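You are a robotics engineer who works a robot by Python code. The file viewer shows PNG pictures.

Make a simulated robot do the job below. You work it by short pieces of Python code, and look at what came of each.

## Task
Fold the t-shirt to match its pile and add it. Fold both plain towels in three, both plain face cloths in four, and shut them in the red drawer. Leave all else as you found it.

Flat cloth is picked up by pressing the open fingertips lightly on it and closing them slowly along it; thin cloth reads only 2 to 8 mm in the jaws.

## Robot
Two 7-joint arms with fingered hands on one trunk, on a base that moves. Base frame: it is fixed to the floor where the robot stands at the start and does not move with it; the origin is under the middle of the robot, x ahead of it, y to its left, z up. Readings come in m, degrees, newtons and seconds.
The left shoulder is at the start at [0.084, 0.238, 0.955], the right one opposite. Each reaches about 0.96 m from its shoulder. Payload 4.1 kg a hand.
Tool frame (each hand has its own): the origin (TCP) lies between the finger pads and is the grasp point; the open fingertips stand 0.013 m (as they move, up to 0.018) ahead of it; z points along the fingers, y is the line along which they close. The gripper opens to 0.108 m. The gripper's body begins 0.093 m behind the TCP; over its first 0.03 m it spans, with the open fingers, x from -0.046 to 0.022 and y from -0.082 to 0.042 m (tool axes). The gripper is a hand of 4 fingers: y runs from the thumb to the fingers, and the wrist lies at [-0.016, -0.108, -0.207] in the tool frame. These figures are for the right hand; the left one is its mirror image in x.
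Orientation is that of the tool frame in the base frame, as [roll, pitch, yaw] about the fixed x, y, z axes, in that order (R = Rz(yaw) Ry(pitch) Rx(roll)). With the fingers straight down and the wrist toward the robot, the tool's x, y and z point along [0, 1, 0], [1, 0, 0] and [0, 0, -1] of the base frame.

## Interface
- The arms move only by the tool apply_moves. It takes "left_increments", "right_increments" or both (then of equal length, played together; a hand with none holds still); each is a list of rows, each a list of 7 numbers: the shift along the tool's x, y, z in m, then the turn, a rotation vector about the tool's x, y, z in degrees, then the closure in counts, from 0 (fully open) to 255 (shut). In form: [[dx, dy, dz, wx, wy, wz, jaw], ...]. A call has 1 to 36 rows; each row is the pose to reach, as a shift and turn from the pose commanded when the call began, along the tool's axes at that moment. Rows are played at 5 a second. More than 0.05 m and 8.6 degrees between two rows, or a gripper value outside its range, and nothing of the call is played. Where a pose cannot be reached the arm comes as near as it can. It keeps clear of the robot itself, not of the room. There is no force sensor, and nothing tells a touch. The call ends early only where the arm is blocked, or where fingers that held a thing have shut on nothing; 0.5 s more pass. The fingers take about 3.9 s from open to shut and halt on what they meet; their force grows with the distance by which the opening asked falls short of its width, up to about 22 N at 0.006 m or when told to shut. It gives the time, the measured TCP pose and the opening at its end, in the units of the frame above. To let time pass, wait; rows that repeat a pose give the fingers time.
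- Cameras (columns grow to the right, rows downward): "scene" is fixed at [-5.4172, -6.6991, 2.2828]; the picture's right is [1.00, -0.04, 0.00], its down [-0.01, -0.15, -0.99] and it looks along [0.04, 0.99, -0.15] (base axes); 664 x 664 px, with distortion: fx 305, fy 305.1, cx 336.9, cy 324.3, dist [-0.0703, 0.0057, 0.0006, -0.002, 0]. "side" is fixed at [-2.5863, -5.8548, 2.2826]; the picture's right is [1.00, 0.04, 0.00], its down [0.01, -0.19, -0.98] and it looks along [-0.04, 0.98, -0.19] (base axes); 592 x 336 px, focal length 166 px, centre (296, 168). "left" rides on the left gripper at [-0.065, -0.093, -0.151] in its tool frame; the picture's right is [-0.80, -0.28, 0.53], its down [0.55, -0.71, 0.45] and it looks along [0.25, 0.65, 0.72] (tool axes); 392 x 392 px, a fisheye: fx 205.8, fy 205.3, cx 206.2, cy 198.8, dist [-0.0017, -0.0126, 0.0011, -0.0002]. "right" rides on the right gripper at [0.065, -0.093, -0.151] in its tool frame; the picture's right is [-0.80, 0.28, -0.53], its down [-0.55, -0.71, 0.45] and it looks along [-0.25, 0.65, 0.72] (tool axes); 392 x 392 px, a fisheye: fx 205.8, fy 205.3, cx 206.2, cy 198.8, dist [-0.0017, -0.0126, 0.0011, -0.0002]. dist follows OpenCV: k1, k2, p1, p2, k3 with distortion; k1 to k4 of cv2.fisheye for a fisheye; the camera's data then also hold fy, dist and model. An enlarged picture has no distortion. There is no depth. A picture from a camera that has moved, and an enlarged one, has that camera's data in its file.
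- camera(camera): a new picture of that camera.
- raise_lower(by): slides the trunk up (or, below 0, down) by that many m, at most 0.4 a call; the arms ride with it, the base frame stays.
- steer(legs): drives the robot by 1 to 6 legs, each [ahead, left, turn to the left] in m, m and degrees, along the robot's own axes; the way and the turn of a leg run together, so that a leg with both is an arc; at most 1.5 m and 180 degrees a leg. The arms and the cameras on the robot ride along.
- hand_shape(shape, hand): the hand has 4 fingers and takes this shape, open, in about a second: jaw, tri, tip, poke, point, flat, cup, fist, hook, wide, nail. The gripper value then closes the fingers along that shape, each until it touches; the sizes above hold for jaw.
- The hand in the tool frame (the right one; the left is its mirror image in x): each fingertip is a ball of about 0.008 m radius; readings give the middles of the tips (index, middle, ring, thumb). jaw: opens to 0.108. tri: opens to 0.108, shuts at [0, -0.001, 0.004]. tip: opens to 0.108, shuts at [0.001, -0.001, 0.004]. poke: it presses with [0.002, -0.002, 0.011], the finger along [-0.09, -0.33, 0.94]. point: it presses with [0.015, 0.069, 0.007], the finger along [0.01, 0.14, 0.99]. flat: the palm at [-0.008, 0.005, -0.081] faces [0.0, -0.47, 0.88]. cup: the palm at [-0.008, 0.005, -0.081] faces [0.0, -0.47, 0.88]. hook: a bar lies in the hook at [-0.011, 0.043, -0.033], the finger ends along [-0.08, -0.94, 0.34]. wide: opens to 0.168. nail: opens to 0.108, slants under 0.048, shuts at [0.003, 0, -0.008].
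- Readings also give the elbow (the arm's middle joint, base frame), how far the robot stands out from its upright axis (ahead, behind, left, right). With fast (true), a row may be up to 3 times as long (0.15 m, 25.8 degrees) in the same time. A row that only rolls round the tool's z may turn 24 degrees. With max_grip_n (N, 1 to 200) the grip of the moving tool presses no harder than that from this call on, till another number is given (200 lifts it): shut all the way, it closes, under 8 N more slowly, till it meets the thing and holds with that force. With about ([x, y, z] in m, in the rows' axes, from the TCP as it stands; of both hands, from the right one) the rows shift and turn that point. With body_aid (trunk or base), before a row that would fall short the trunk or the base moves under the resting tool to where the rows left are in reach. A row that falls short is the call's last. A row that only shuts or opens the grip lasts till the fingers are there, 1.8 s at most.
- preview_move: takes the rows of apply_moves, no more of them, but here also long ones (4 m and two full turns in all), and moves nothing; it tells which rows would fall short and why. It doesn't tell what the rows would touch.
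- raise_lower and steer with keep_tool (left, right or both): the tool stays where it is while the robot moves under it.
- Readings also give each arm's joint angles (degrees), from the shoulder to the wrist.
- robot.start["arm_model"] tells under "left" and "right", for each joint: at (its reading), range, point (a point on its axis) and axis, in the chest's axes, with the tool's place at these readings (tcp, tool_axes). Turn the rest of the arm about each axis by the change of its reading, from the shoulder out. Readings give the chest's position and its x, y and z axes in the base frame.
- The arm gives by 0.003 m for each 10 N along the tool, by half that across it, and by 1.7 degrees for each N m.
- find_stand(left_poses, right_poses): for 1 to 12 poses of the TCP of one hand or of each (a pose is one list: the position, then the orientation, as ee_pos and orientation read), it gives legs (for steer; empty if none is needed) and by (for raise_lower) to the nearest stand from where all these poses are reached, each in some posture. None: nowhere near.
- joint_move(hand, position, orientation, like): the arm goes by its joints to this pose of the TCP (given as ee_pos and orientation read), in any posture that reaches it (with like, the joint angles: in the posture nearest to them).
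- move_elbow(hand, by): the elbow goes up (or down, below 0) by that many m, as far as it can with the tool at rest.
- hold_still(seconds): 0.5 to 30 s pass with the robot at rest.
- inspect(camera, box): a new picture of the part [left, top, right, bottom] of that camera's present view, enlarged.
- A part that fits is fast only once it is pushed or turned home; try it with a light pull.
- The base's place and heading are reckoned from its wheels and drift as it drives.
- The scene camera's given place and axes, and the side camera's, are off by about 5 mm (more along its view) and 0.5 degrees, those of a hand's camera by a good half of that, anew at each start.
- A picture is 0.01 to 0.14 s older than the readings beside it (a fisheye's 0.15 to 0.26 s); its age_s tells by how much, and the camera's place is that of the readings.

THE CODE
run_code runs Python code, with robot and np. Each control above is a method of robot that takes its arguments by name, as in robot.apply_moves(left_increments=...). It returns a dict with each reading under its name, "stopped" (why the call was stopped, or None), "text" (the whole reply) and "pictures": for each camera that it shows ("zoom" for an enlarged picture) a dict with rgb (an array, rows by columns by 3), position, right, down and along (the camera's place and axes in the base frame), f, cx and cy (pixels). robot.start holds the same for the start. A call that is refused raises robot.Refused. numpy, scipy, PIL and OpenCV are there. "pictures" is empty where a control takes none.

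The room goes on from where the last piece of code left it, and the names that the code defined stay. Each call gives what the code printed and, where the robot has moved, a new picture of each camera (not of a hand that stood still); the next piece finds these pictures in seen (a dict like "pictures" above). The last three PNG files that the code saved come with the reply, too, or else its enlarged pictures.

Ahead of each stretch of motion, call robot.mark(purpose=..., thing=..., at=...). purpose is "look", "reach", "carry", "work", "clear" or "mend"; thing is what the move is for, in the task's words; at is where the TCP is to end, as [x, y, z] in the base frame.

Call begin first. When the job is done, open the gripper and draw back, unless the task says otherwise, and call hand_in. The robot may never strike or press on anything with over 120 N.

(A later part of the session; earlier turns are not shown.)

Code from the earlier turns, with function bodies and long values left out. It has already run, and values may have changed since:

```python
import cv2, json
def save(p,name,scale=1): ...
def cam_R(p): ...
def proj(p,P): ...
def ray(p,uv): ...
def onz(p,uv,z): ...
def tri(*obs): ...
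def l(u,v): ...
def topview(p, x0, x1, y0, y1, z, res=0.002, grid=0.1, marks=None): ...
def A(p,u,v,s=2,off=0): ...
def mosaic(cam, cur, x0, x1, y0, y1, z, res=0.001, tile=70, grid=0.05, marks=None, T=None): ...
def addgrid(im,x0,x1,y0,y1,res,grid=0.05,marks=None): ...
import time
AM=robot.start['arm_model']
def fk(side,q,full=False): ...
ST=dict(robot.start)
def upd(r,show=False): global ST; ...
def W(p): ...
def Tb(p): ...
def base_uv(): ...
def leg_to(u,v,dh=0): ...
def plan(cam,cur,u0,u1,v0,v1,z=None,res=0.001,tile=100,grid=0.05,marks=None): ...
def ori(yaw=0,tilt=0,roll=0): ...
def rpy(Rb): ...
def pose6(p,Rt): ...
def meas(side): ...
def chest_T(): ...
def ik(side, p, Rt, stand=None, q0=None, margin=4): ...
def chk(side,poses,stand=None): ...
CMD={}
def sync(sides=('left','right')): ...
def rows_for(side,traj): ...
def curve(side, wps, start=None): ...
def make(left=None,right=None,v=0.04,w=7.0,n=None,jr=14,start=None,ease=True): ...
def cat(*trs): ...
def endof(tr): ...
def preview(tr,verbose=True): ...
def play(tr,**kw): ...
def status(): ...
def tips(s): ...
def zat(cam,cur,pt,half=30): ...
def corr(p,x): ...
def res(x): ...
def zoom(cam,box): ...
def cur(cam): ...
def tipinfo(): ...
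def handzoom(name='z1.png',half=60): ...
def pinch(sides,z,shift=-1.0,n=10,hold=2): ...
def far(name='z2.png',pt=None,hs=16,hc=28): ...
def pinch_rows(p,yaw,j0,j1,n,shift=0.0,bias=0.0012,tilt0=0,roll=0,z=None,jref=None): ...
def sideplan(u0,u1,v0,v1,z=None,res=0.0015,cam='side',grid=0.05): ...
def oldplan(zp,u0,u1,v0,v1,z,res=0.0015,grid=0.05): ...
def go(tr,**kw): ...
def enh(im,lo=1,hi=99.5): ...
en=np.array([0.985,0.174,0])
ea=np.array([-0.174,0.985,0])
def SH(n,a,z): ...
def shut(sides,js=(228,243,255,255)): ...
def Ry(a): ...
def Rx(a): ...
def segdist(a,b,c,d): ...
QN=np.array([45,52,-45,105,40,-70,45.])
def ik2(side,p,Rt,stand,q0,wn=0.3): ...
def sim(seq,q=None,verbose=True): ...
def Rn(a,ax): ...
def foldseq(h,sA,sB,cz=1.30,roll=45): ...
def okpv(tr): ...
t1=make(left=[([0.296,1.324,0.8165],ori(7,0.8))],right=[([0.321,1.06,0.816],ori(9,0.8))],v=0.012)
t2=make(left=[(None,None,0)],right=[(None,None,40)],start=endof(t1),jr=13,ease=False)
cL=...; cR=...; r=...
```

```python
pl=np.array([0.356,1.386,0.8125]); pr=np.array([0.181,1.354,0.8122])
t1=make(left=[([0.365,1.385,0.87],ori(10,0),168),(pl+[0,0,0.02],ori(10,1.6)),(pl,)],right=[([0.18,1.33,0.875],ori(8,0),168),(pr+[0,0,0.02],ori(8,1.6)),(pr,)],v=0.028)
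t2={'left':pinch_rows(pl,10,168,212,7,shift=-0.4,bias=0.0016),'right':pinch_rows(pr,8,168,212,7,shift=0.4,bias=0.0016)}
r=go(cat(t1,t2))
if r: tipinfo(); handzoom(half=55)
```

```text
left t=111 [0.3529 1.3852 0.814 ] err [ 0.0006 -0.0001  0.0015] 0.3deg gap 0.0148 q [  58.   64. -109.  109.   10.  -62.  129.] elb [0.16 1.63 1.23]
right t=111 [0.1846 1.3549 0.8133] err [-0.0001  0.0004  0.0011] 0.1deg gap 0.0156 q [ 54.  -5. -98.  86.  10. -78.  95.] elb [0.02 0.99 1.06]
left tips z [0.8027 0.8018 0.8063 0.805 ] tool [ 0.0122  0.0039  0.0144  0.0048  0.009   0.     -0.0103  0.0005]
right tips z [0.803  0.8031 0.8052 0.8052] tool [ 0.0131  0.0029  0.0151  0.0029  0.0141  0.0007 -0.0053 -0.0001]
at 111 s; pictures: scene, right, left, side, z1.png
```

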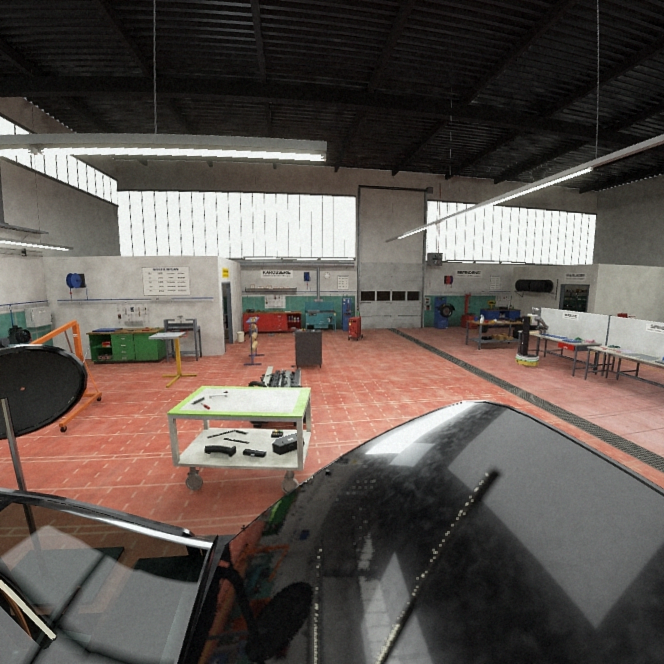

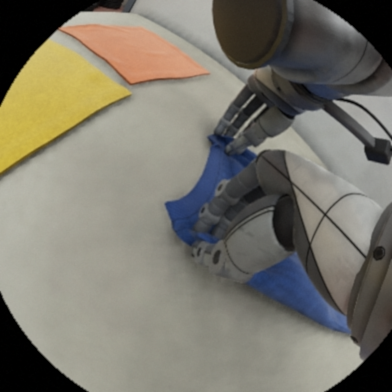

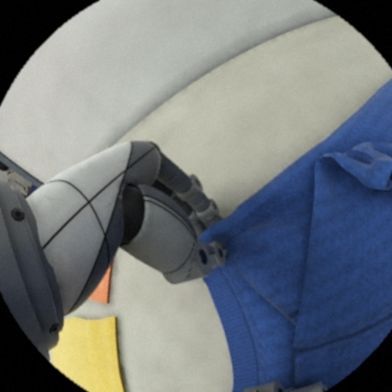

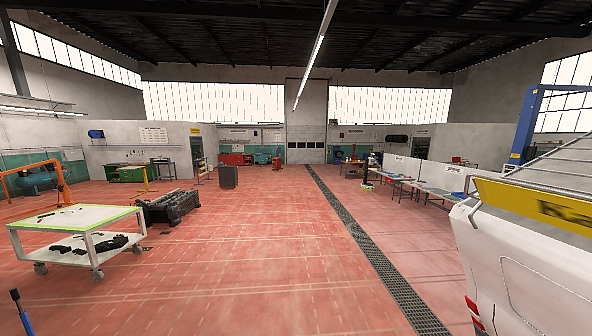

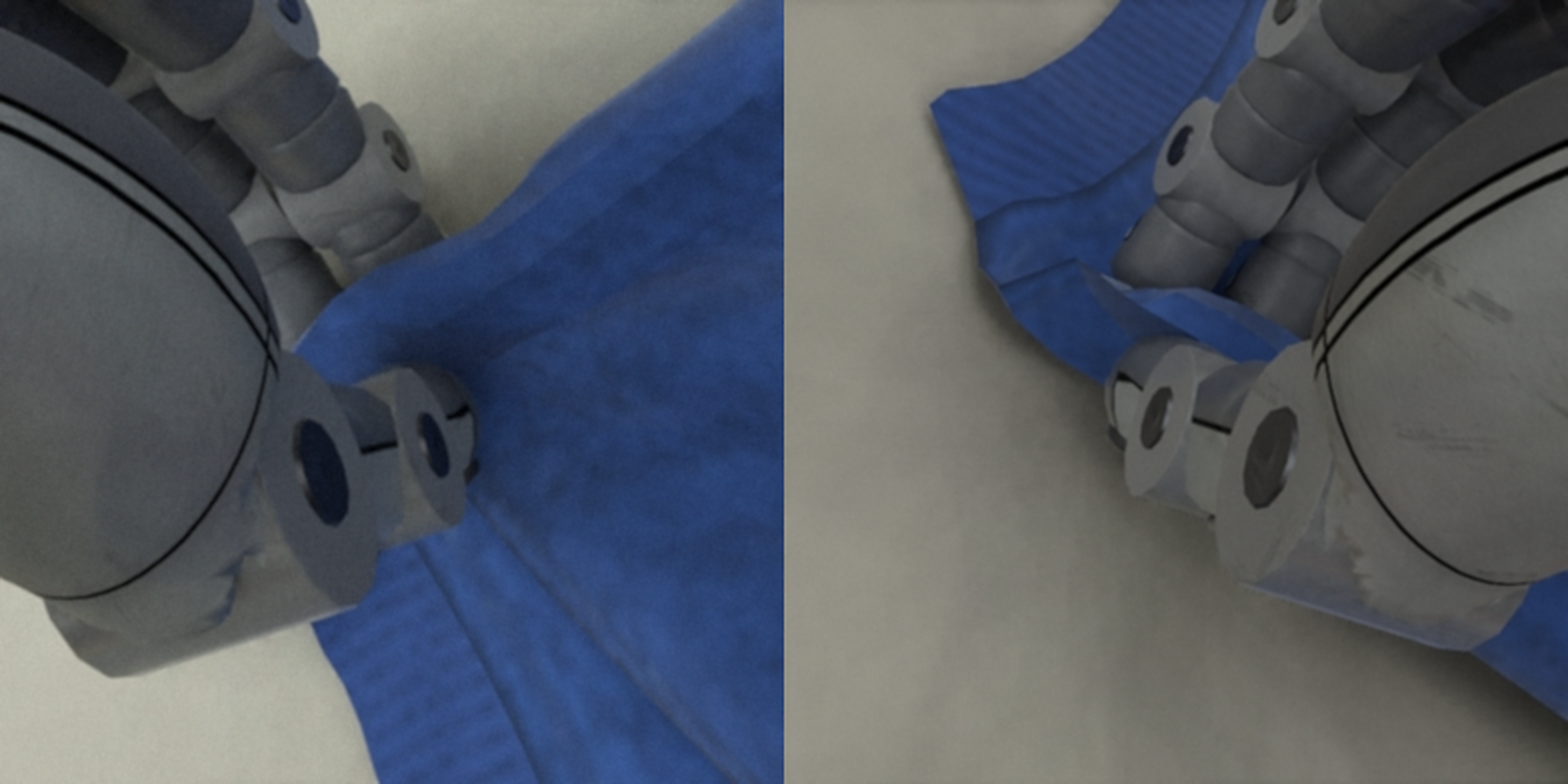

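```python
robot.mark(purpose='work',thing='t-shirt',at=[float(x) for x in W([0.47,0.75,0.85])])
t0=shut(('left','right'))
PL0=CMD['left'][0].copy(); PR0=CMD['right'][0].copy()
def hf(da,z,roll):
    return (np.r_[(PL0-ea*da)[:2],z],Rn(roll,en)@ori(10,1)),(np.r_[(PR0-ea*da)[:2],z],Rn(roll,en)@ori(8,1))
ws=[hf(0.003,0.835,0),hf(0.035,0.905,10),hf(0.10,0.965,20)]
t1=make(left=[w[0] for w in ws],right=[w[1] for w in ws],start=endof(t0),v=0.028)
r=go(cat(t0,t1))
if r: far(pt=[0.3,1.1,0.88]); handzoom(half=100)
```

```text
left t=115 [0.3699 1.2859 0.965 ] err [ 0.0002 -0.001   0.    ] 0.1deg gap 0.0031 q [  83.   52. -108.  116.   47.  -88.  112.] elb [0.22 1.51 1.33]
right t=115 [0.2019 1.2562 0.9653] err [-0.0002  0.0002  0.0003] 0.1deg gap 0.0073 q [ 60.  21. -83. 118.  22. -71.  97.] elb [0.03 0.82 1.13]
at 116 s; pictures: scene, right, left, side, z2.png, z1.png
```

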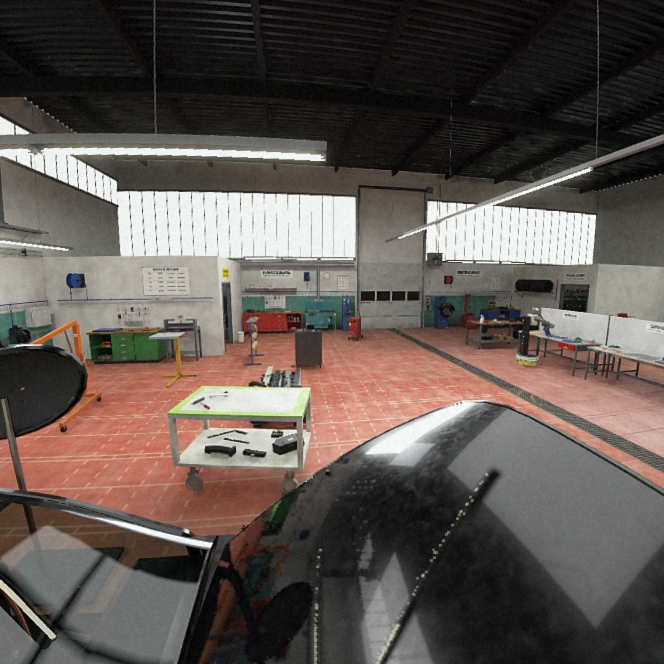

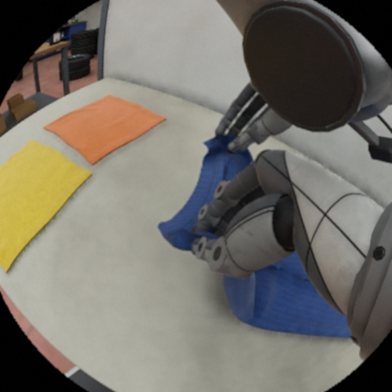

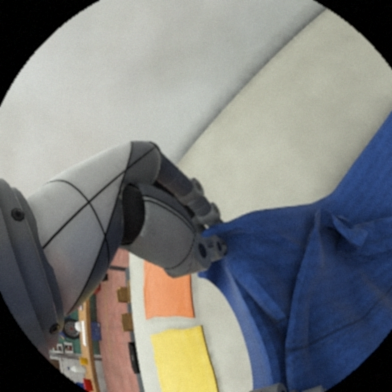

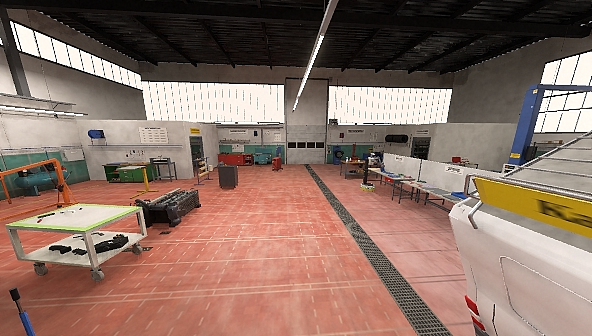

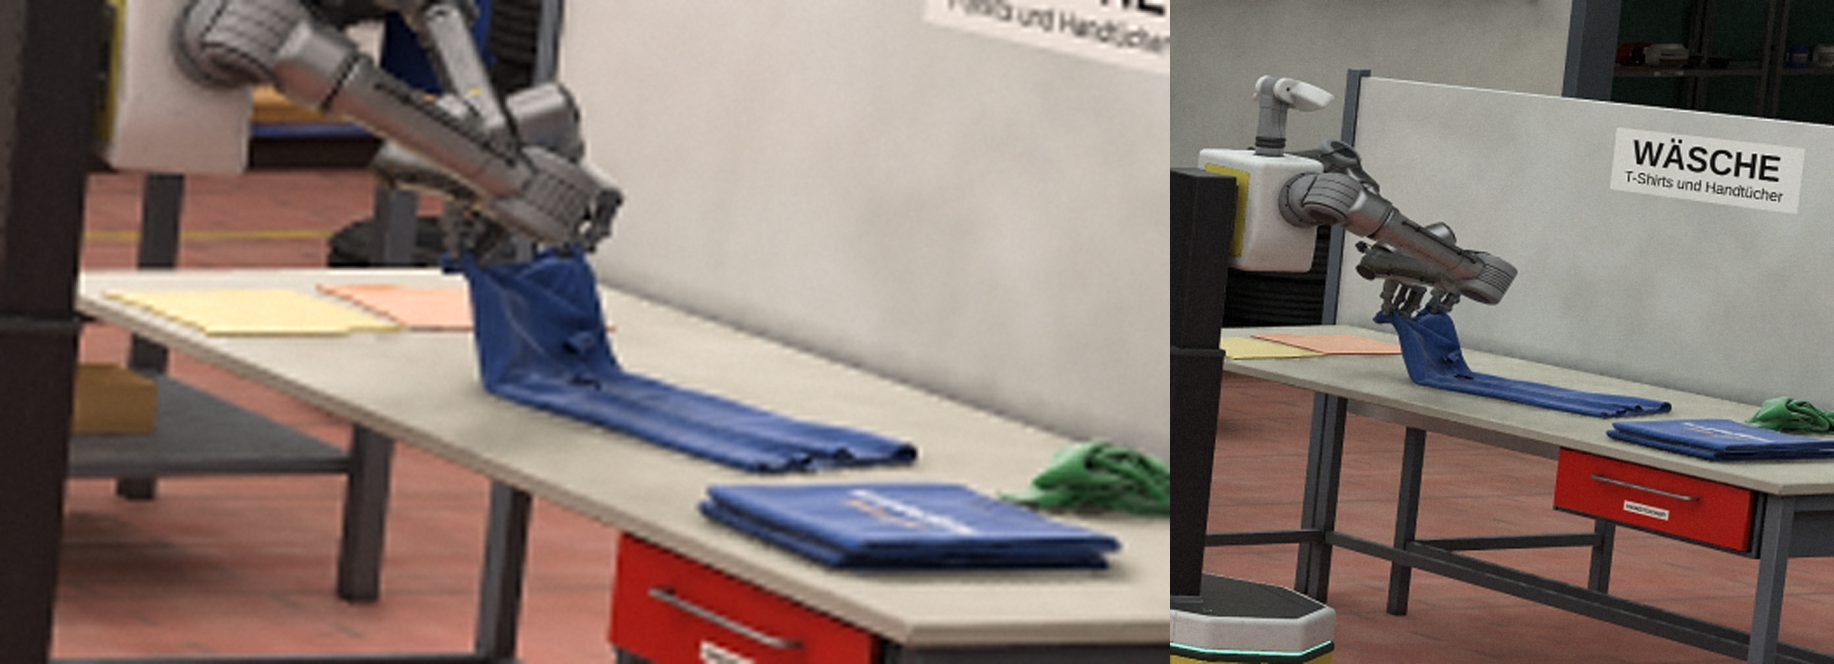

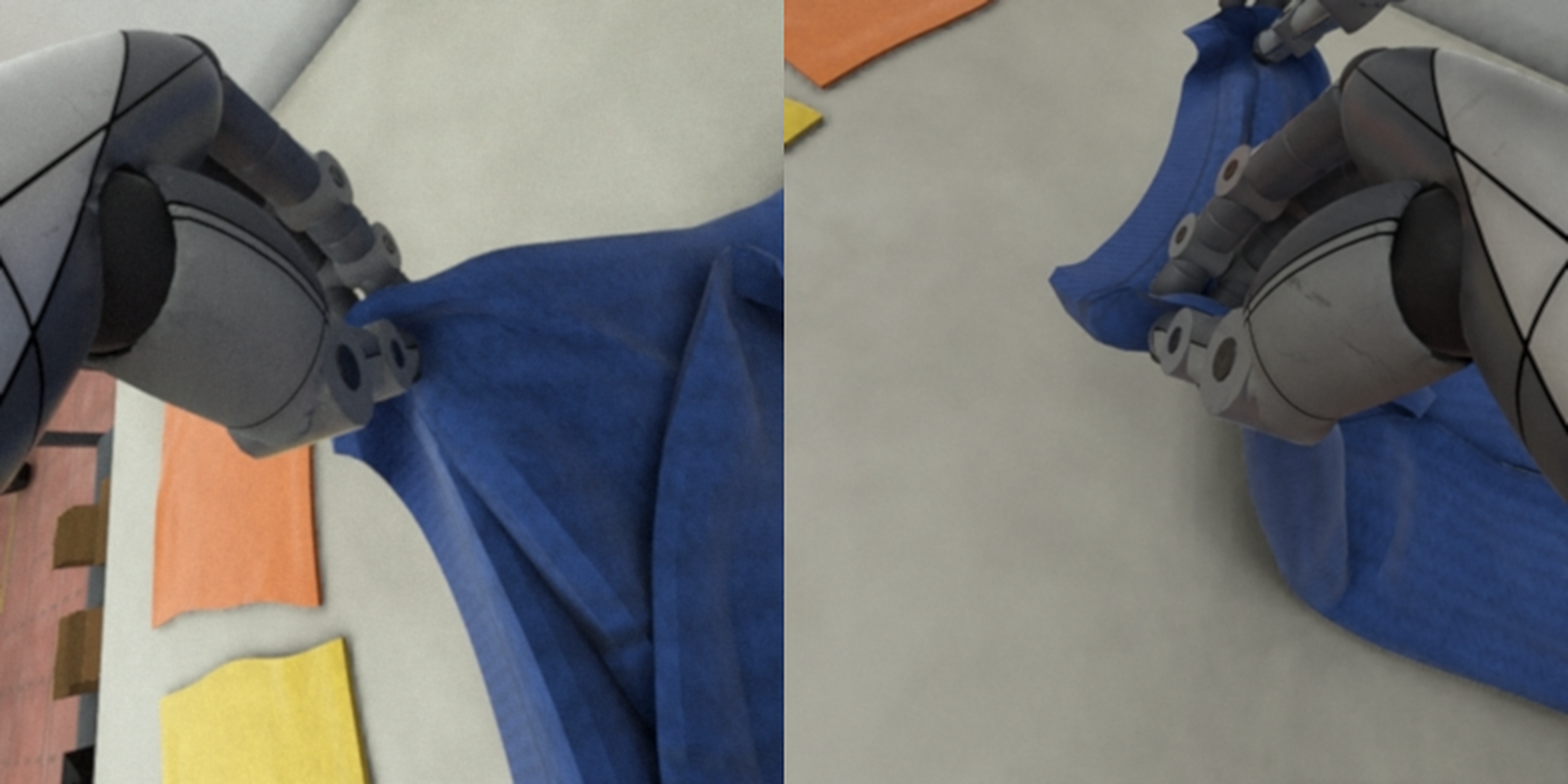

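```python
bu,bv,bh=base_uv(); g=np.array([bu,bv,0])-ea*0.44
r=upd(robot.steer(legs=[leg_to(g[0],g[1],bh)])); sync(); status(); print(base_uv())
far(pt=[0.35,0.9,0.88])
cL=cur('left'); cR=cur('right')
save(np.hstack([plan('left',cL,0.1,0.65,0.55,1.2,z=0.808,res=0.0008),plan('right',cR,0.1,0.65,0.55,1.2,z=0.808,res=0.0008)]),'z1.png')
```

```text
left t=119 [0.4426 0.8489 0.9649] err [0. 0. 0.] 0.0deg gap 0.0031 q [  83.   52. -108.  116.   47.  -88.  112.] elb [0.3  1.08 1.33]
right t=119 [0.2745 0.8192 0.9653] err [0. 0. 0.] 0.0deg gap 0.007 q [ 60.  21. -83. 118.  22. -71.  97.] elb [0.11 0.39 1.13]
(np.float64(-0.22610354409373595), np.float64(0.7773285581710299), np.float64(-15.7))
at 121 s; pictures: scene, right, left, side, z2.png, z1.png
```

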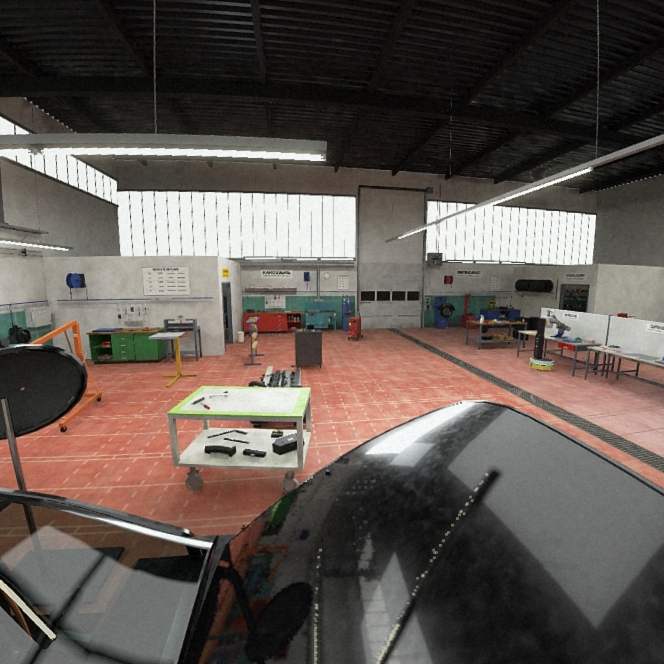

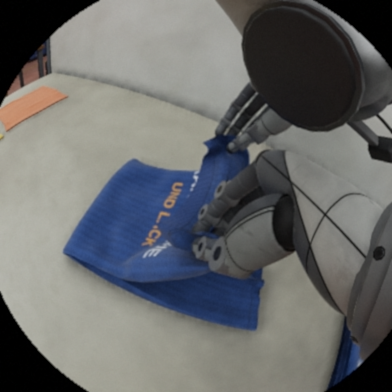

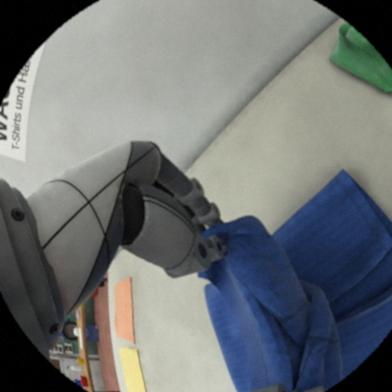

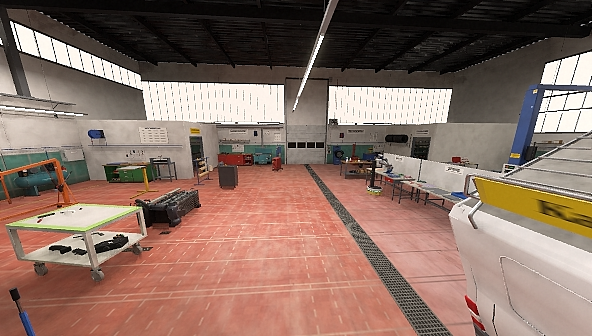

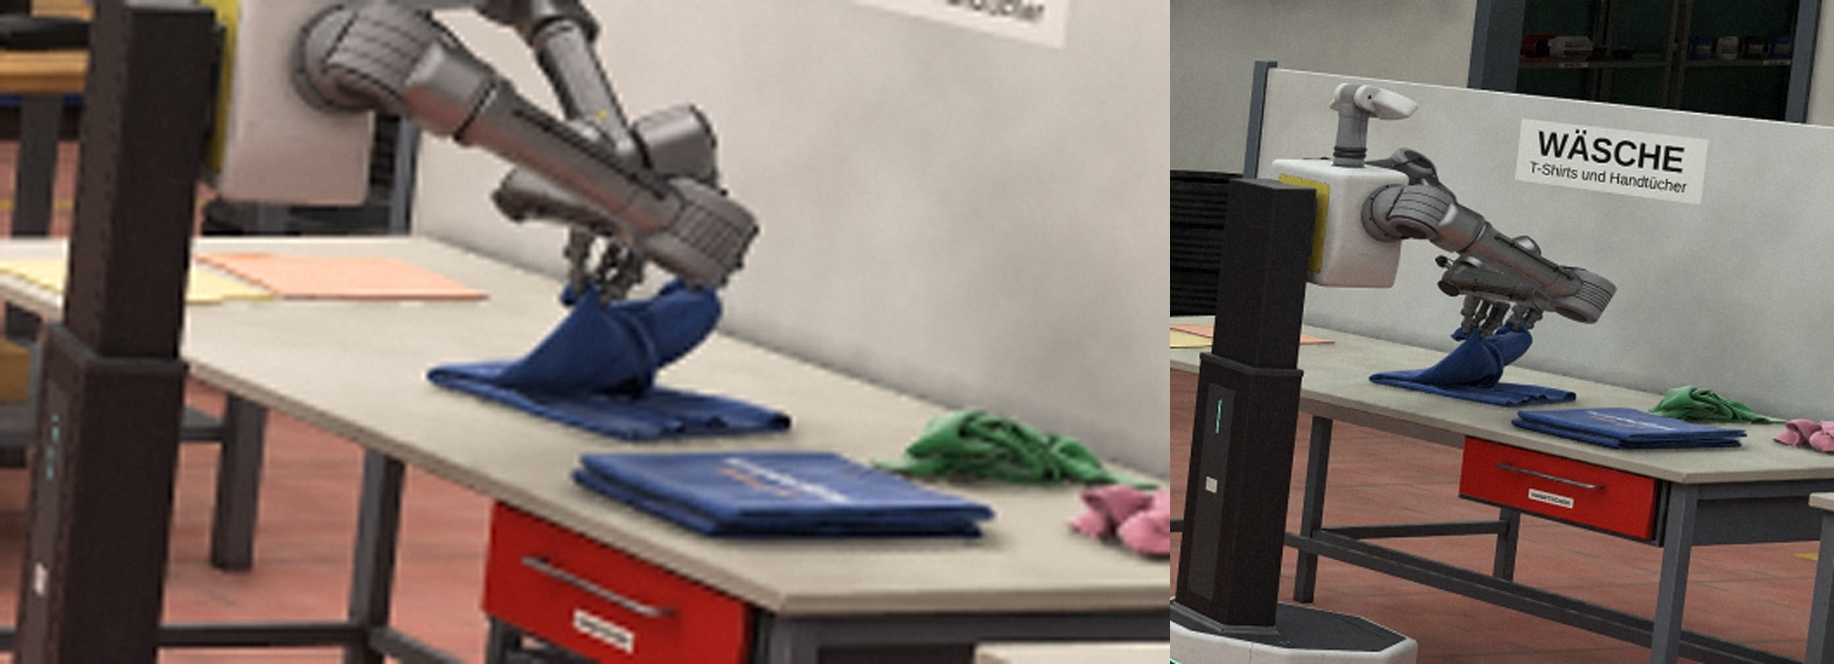

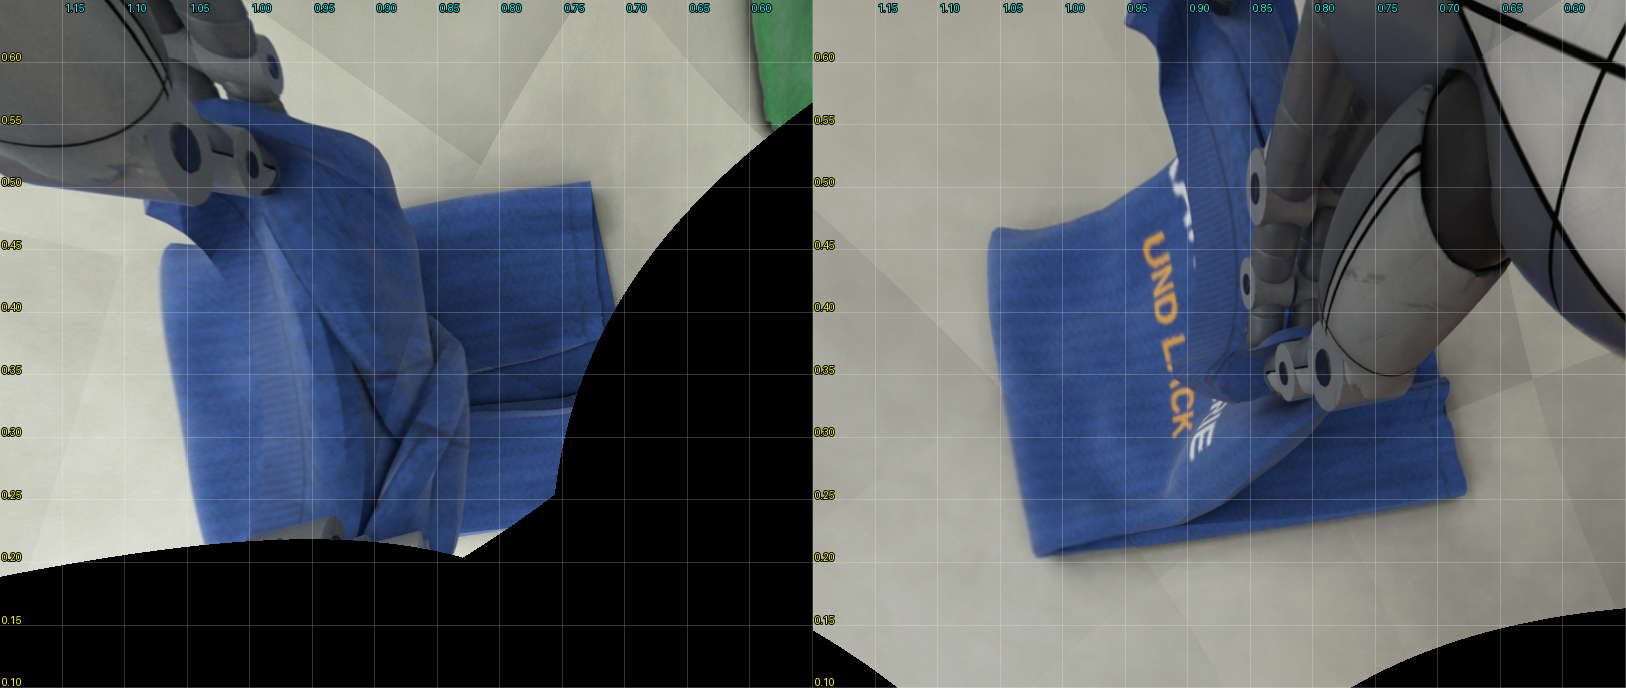

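```python
def hf2(c,z,roll,hw=0.085):
    c=np.array([c[0],c[1],z]); return (c+en*hw,Rn(roll,en)@ori(10,1)),(c-en*hw,Rn(roll,en)@ori(8,1))
ws=[hf2((0.372,0.785),0.935,32),hf2((0.382,0.75),0.88,44),hf2((0.384,0.738),0.846,48)]
r=go(make(left=[w[0] for w in ws],right=[w[1] for w in ws],v=0.022,w=6))
if r:
    far(pt=[0.35,0.9,0.88])
    cL=cur('left'); cR=cur('right')
    save(np.hstack([cv2.resize(c['rgb'],None,fx=2,fy=2,interpolation=cv2.INTER_CUBIC) for c in (cL,cR)]),'z1.png')
```

```text
left t=124 [0.4675 0.753  0.8462] err [-0.0002  0.0002  0.0002] 0.4deg gap 0.0031 q [  76.   13. -115.   65.   59.  -96.   90.] elb [0.27 0.85 1.2 ]
right t=124 [0.3003 0.7235 0.8462] err [0.0001 0.0002 0.0002] 0.2deg gap 0.0055 q [ 40.  33. -78. 100.  24. -20.  88.] elb [-0.01  0.3   1.05]
at 125 s; pictures: scene, right, left, side, z2.png, z1.png
```

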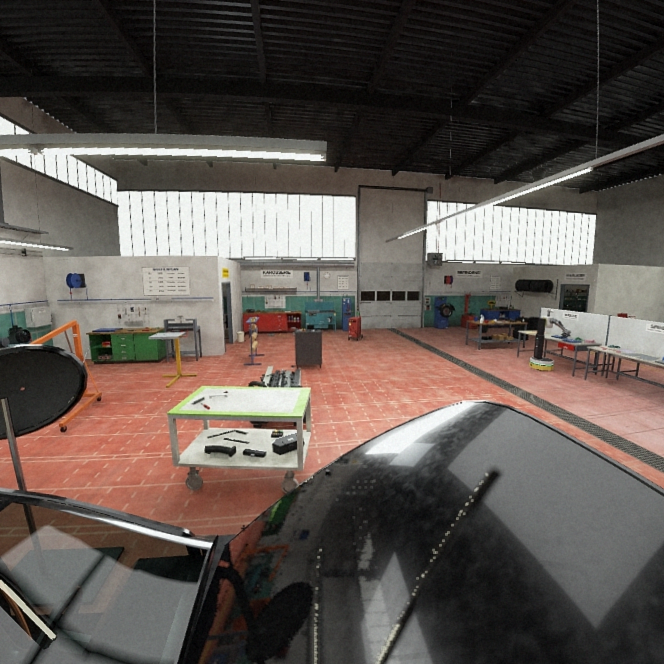

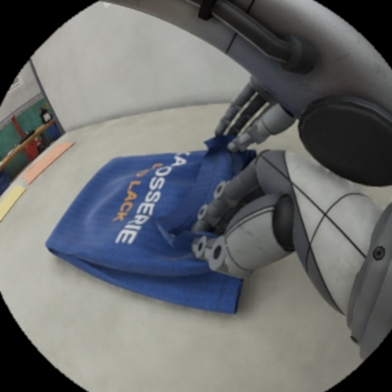

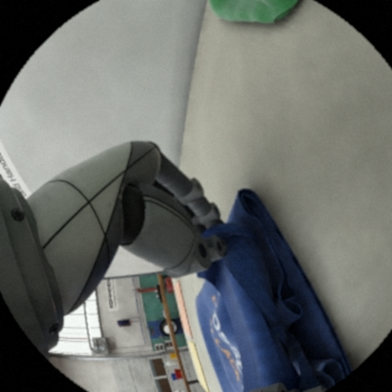

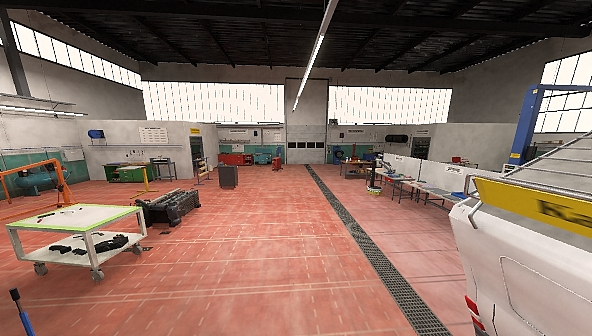

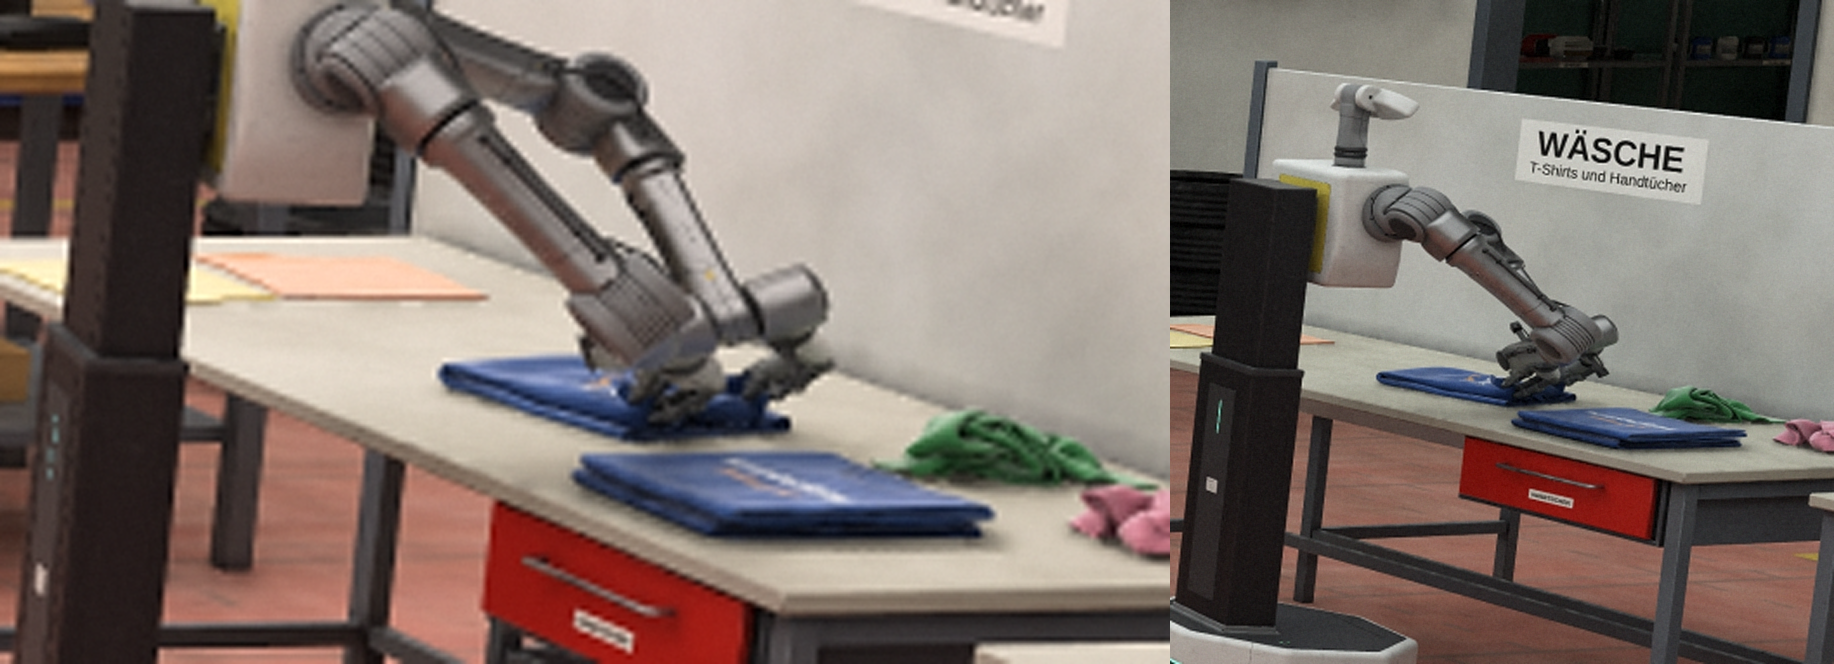

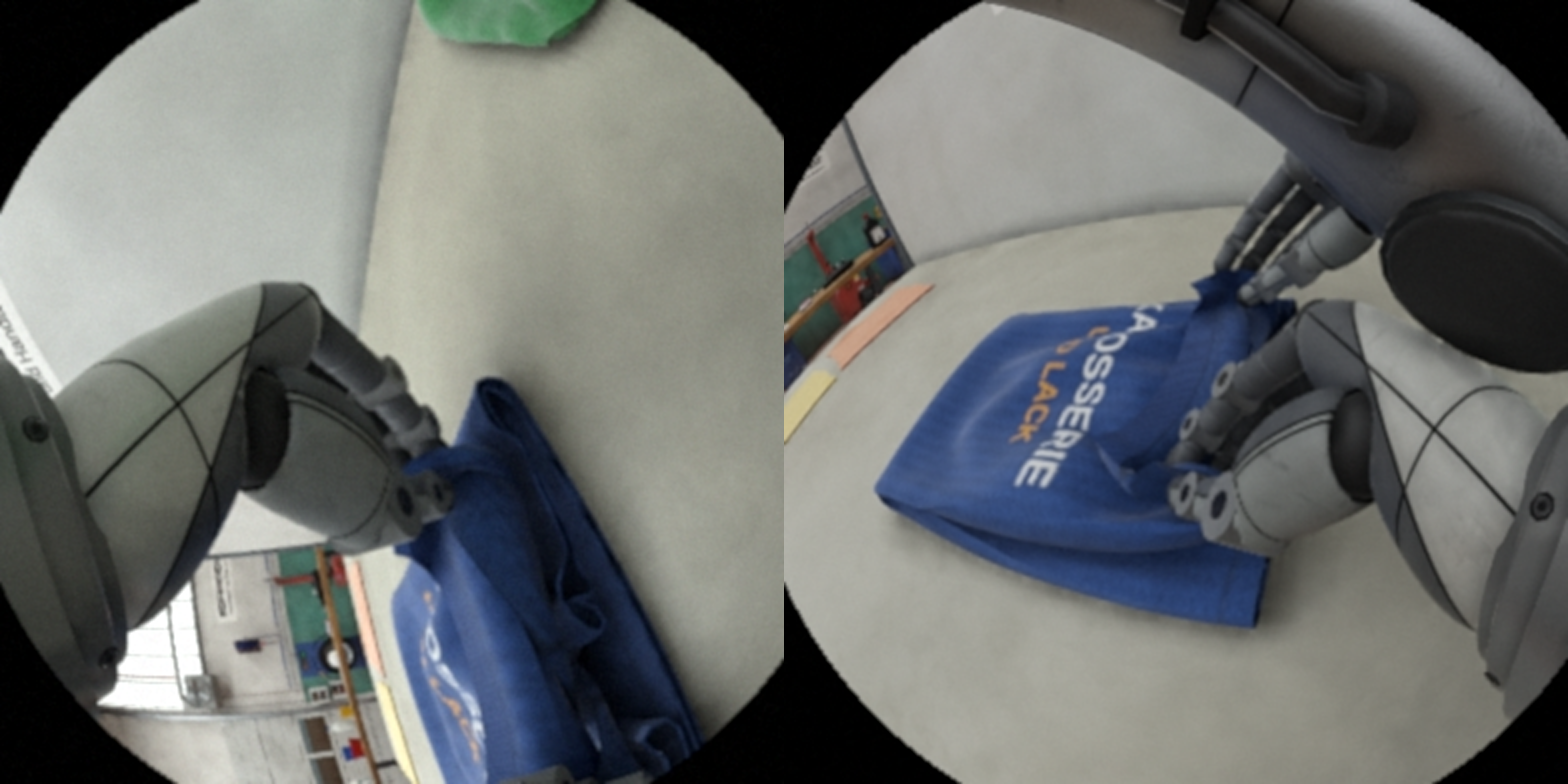

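```python
robot.mark(purpose='clear',thing='t-shirt',at=[float(x) for x in W([0.48,0.75,0.93])])
ws=[hf2((0.385,0.733),0.846,48),hf2((0.39,0.705),0.862,42,0.09),hf2((0.39,0.71),0.91,20,0.10),hf2((0.385,0.735),0.935,0,0.11)]
js=[190,170,150,140]
r=go(make(left=[w[0]+(j,) for w,j in zip(ws,js)],right=[w[1]+(j,) for w,j in zip(ws,js)],v=0.03,w=7))
if r:
    far(pt=[0.35,0.9,0.88])
    cL=cur('left'); cR=cur('right')
    save(np.hstack([plan('left',cL,0.15,0.6,0.6,1.12,z=0.82,res=0.0006),plan('right',cR,0.15,0.6,0.6,1.12,z=0.82,res=0.0006)]),'z1.png')
```

```text
left t=130 [0.4932 0.7553 0.9353] err [-0.0002  0.0012  0.0003] 0.3deg gap 0.0465 q [  77.   46. -101.  104.   40.  -73.  118.] elb [0.3  1.06 1.28]
right t=130 [0.2766 0.7171 0.9346] err [-0.0001  0.0013 -0.0004] 0.4deg gap 0.0484 q [ 64.  27. -90. 121.  21. -82.  92.] elb [0.11 0.35 1.16]
at 130 s; pictures: scene, right, left, side, z2.png, z1.png
```

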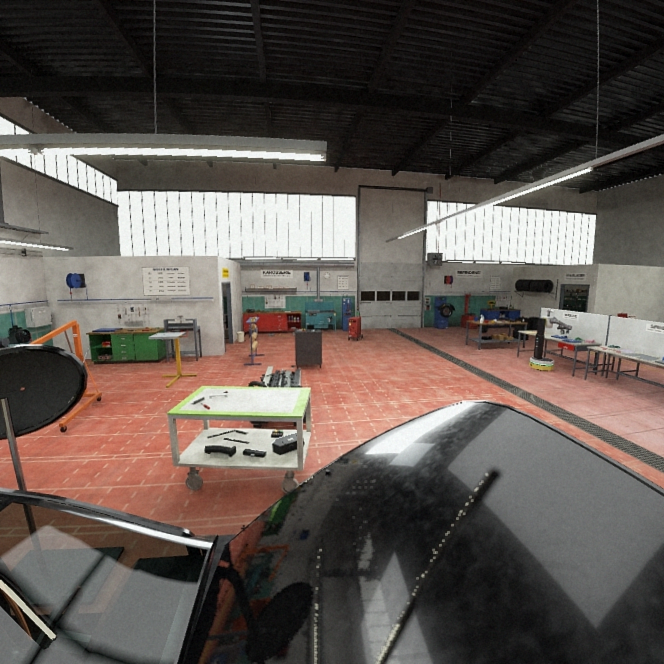

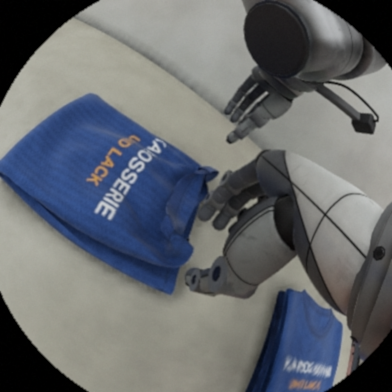

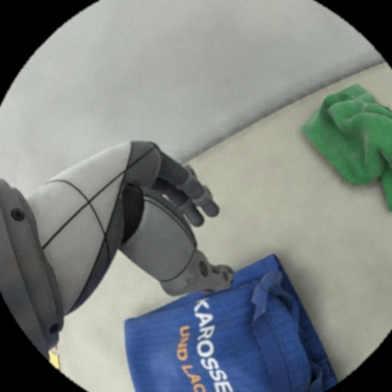

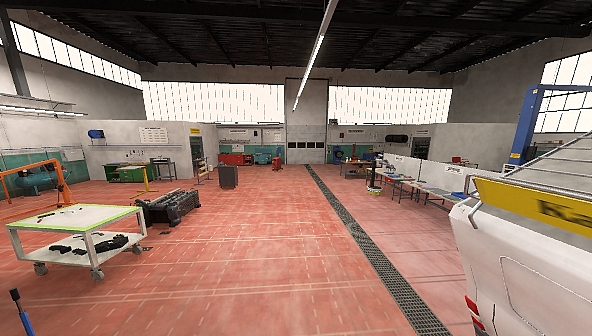

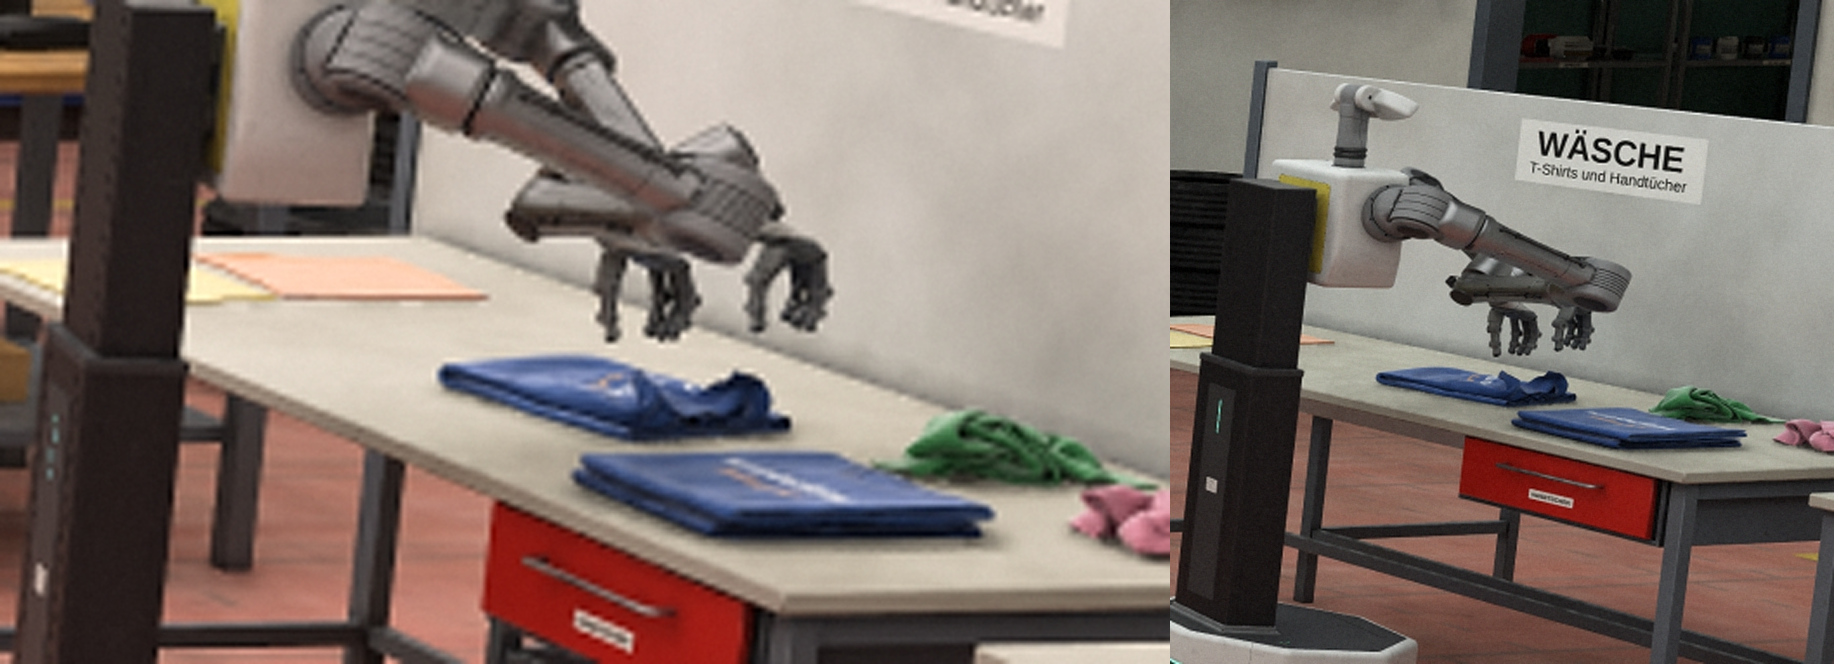

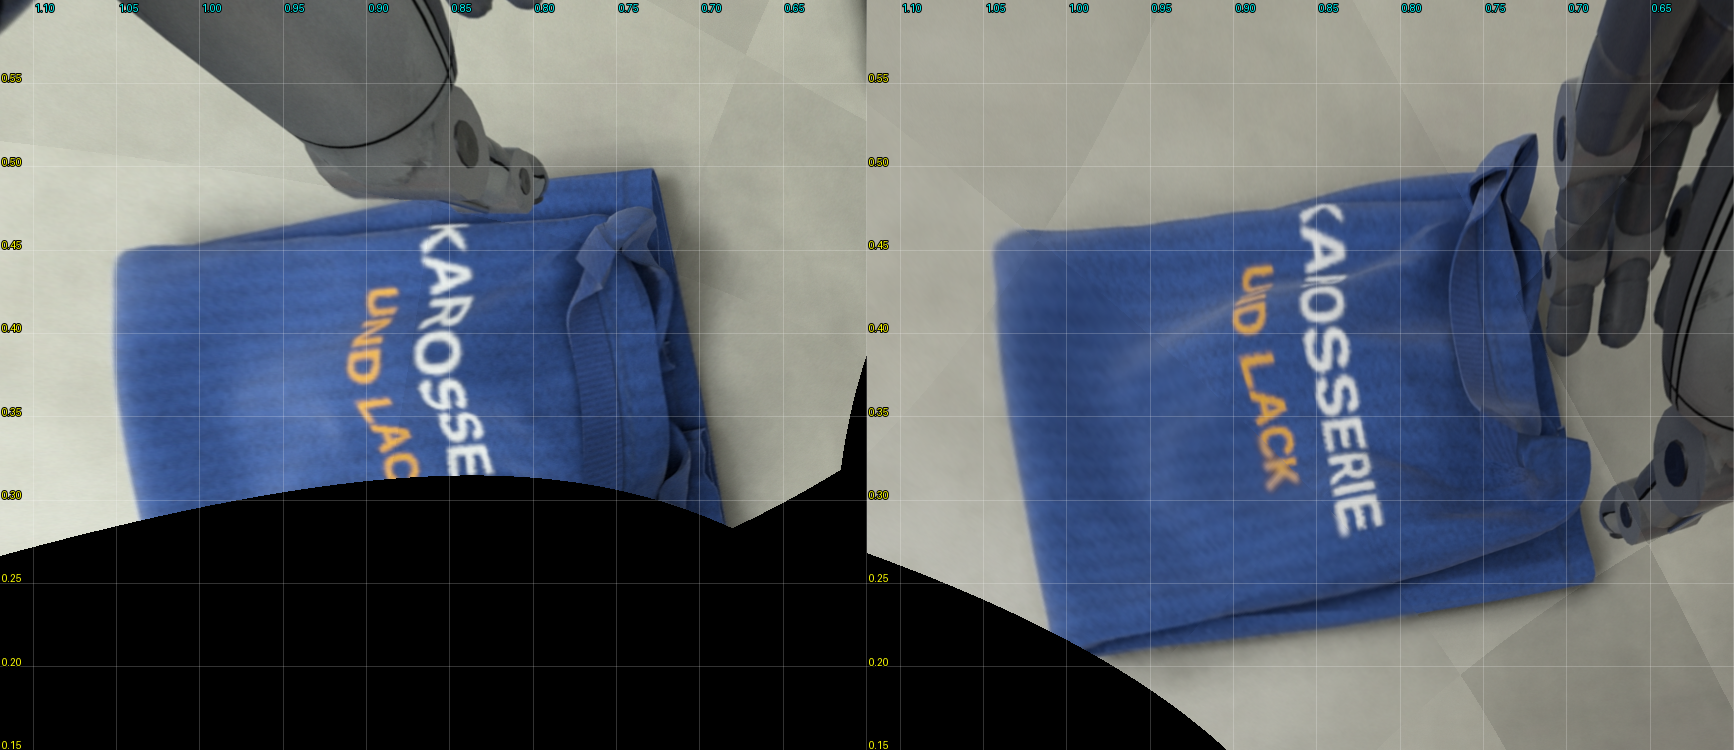

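```python
qnow=lambda:{s:np.array(ST[s+'_joint angles']) for s in ('left','right')}
def seq2(st):
    a=(st[0],st[1],st[2],1.30)
    return [(a,([0.425,1.03,0.90],ori(-88,10)),([0.228,0.995,0.90],ori(-72,10))),
            (a,([0.425,1.03,0.82],ori(-88,22)),([0.228,0.995,0.82],ori(-72,22))),
            (a,([0.435,0.97,1.05],ori(-88,15)),([0.238,0.935,1.05],ori(-72,15))),
            (a,([0.42,1.02,1.22],ori(-48,20)),([0.27,0.885,1.22],ori(-32,20)))]
for st in [(-0.22,1.10,-20),(-0.22,1.25,-30),(-0.2,1.35,-40)]:
    print(st); sim(seq2(st))
b=(-0.35,0.33,0,1.30); print('pile')
sim([(b,([0.40,0.43,1.22],ori(-8,20)),([0.40,0.23,1.22],ori(8,20))),(b,([0.22,0.43,1.04],ori(-8,20)),([0.22,0.23,1.04],ori(8,20))),(b,([0.07,0.43,0.87],ori(-8,20)),([0.07,0.23,0.87],ori(8,20)))]);
```

```text
(-0.22, 1.1, -20)
 L e0.000 [ 37  49 -46 102  78 -48 -26] elb[0.24 1.45 1.11] R e0.025 [  81    6 -103  106   66 -111  168] elb[0.16 0.8  1.22] d=0.19
 L e0.000 [ 29  43 -41  90  94 -40 -53] elb[0.2  1.44 1.06] R e0.029 [  76   -8 -116   87   64 -111  168] elb[0.14 0.88 1.17] d=0.19
 L e0.000 [ 46  47 -38 107  80 -57 -15] elb[0.27 1.42 1.15] R e0.024 [ 102   18  -99  120   83 -111  168] elb[0.16 0.77 1.39] d=0.19
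 L e0.000 [ 50  55 -33 132  46 -75  47] elb[0.28 1.45 1.2 ] R e0.009 [ 100   42  -84  140   54 -111  127] elb[0.09 0.63 1.43] d=0.20
(-0.22, 1.25, -30)
 L e0.000 [ 40  45 -50  99  66 -44 -10] elb[0.3  1.49 1.11] R e0.000 [  77   16 -105  112   50 -111  161] elb[0.07 0.82 1.22] d=0.20
 L e0.000 [ 32  41 -48  89  80 -28 -34] elb[0.26 1.49 1.06] R e0.000 [  74    4 -119   97   47 -111  168] elb[0.08 0.89 1.17] d=0.21
 L e0.000 [ 51  44 -44 102  70 -52  -3] elb[0.33 1.44 1.16] R e0.000 [  96   27 -102  125   63 -111  160] elb[0.06 0.79 1.36] d=0.21
 L e0.000 [ 60  54 -46 126  38 -77  60] elb[0.35 1.47 1.24] R e0.000 [ 96  54 -87 136  39 -90 109] elb[-0.07  0.68  1.41] d=0.21
(-0.2, 1.35, -40)
 L e0.000 [ 40  47 -53  99  56 -40   6] elb[0.35 1.5  1.11] R e0.000 [  28    2  -58   97  -24 -111   86] elb[-0.13  1.01  0.97] d=0.20
 L e0.000 [ 33  44 -57  90  59 -17  -6] elb[0.32 1.52 1.07] R e0.000 [  30    5  -73   84  -27 -105  104] elb[-0.13  1.    0.97] d=0.21
 L e0.000 [ 53  49 -51 101  63 -45  11] elb[0.39 1.46 1.18] R e0.000 [  32  -10  -35  101  -42 -111   55] elb[-0.07  1.06  0.99] d=0.21
 L e0.000 [ 63  55 -51 124  34 -81  69] elb[0.4  1.47 1.26] R e0.000 [  49   -9  -11  115  -12 -107   13] elb[0.   1.01 1.07] d=0.21
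pile
 L e0.000 [ 63  40 -45 108  29 -83  58] elb[0.08 0.73 1.21] R e0.000 [ 64  39 -45 108  29 -83  58] elb[ 0.08 -0.07  1.21] d=0.21
 L e0.000 [ 36  40 -57 134   0 -89  69] elb[-0.04  0.77  1.07] R e0.000 [ 36  40 -58 134   0 -89  69] elb[-0.03 -0.11  1.07] d=0.21
 L e0.000 [ 12  40 -76 129 -35 -78  81] elb[-0.19  0.79  1.  ] R e0.000 [ 12  40 -76 129 -35 -78  81] elb[-0.19 -0.13  1.  ] d=0.21
at 130 s; pictures: none, as the robot has not moved
```

```python
RG=np.array(AM['left']['range'])
def score(seq,q=None):
    q={s:np.array(QN) for s in ('left','right')} if q is None else dict(q); m=999; err=0; ez=9
    for stand,Lp,Rp in seq:
        for s,x in (('left',Lp),('right',Rp)):
            if x is None: continue
            q[s],e,P=ik2(s,x[0],x[1],stand,q[s]); err=max(err,e)
            mm=np.minimum(q[s]-RG[:,0],RG[:,1]-q[s]); mm[3]=min(q[s][3]-22,146-q[s][3])*1.5
            m=min(m,mm.min(),abs(q[s][5])-5); 
            if P[1][0]>-0.1: ez=min(ez,P[1][2])
    return round(err,3),round(m),round(ez,2)
t0=time.time()
for h in (-35,-50,-65):
    for u in (-0.22,-0.12):
        print(h,u,[(v,score(seq2((u,v,h))[:3])) for v in (1.3,1.42,1.54)])
print(time.time()-t0)
```

```text
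-35 -0.22 [(1.3, (np.float64(0.0), 4, np.float64(0.99))), (1.42, (np.float64(0.0), 4, np.float64(1.0))), (1.54, (np.float64(0.003), 9, np.float64(1.12)))]
-35 -0.12 [(1.3, (np.float64(0.0), 4, np.float64(0.96))), (1.42, (np.float64(0.0), 4, np.float64(0.96))), (1.54, (np.float64(0.0), 6, np.float64(1.07)))]
-50 -0.22 [(1.3, (np.float64(0.0), 2, np.float64(1.08))), (1.42, (np.float64(0.0), 4, np.float64(1.08))), (1.54, (np.float64(0.0), 13, np.float64(1.08)))]
-50 -0.12 [(1.3, (np.float64(0.0), 4, np.float64(0.97))), (1.42, (np.float64(0.0), 4, np.float64(0.99))), (1.54, (np.float64(0.0), 11, np.float64(1.03)))]
-65 -0.22 [(1.3, (np.float64(0.006), -4, np.float64(1.14))), (1.42, (np.float64(0.0), 3, np.float64(1.1))), (1.54, (np.float64(0.0), 13, np.float64(1.06)))]
-65 -0.12 [(1.3, (np.float64(0.0), 3, np.float64(1.08))), (1.42, (np.float64(0.0), 6, np.float64(1.05))), (1.54, (np.float64(0.0), 17, np.float64(1.03)))]
4.307187795639038
at 130 s; pictures: none, as the robot has not moved
```

```python
robot.mark(purpose='reach',thing='t-shirt',at=[float(x) for x in W([0.425,1.03,0.82])])
leg=leg_to(-0.16,1.53,-58); print(leg)
r=upd(robot.steer(legs=[leg])); sync(); status(); print(base_uv())
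cL=cur('left'); cR=cur('right')
save(np.hstack([plan('left',cL,0.1,0.6,0.62,1.15,z=0.815,res=0.0006),plan('right',cR,0.1,0.6,0.62,1.15,z=0.815,res=0.0006)]),'z1.png')
```

```text
[-0.4076931063937529, 0.6567514894644323, -42.300000000000004]
left t=134 [0.3619 1.0365 0.9352] err [0. 0. 0.] 0.0deg gap 0.0465 q [  77.   46. -101.  104.   40.  -73.  118.] elb [0.41 1.39 1.28]
right t=134 [0.1714 1.1472 0.9351] err [0. 0. 0.] 0.0deg gap 0.0484 q [ 64.  27. -90. 121.  21. -82.  91.] elb [-0.19  0.98  1.16]
(np.float64(-0.17581075992416237), np.float64(1.5129118205285093), np.float64(-55.8))
at 134 s; pictures: scene, right, left, side, z1.png
```

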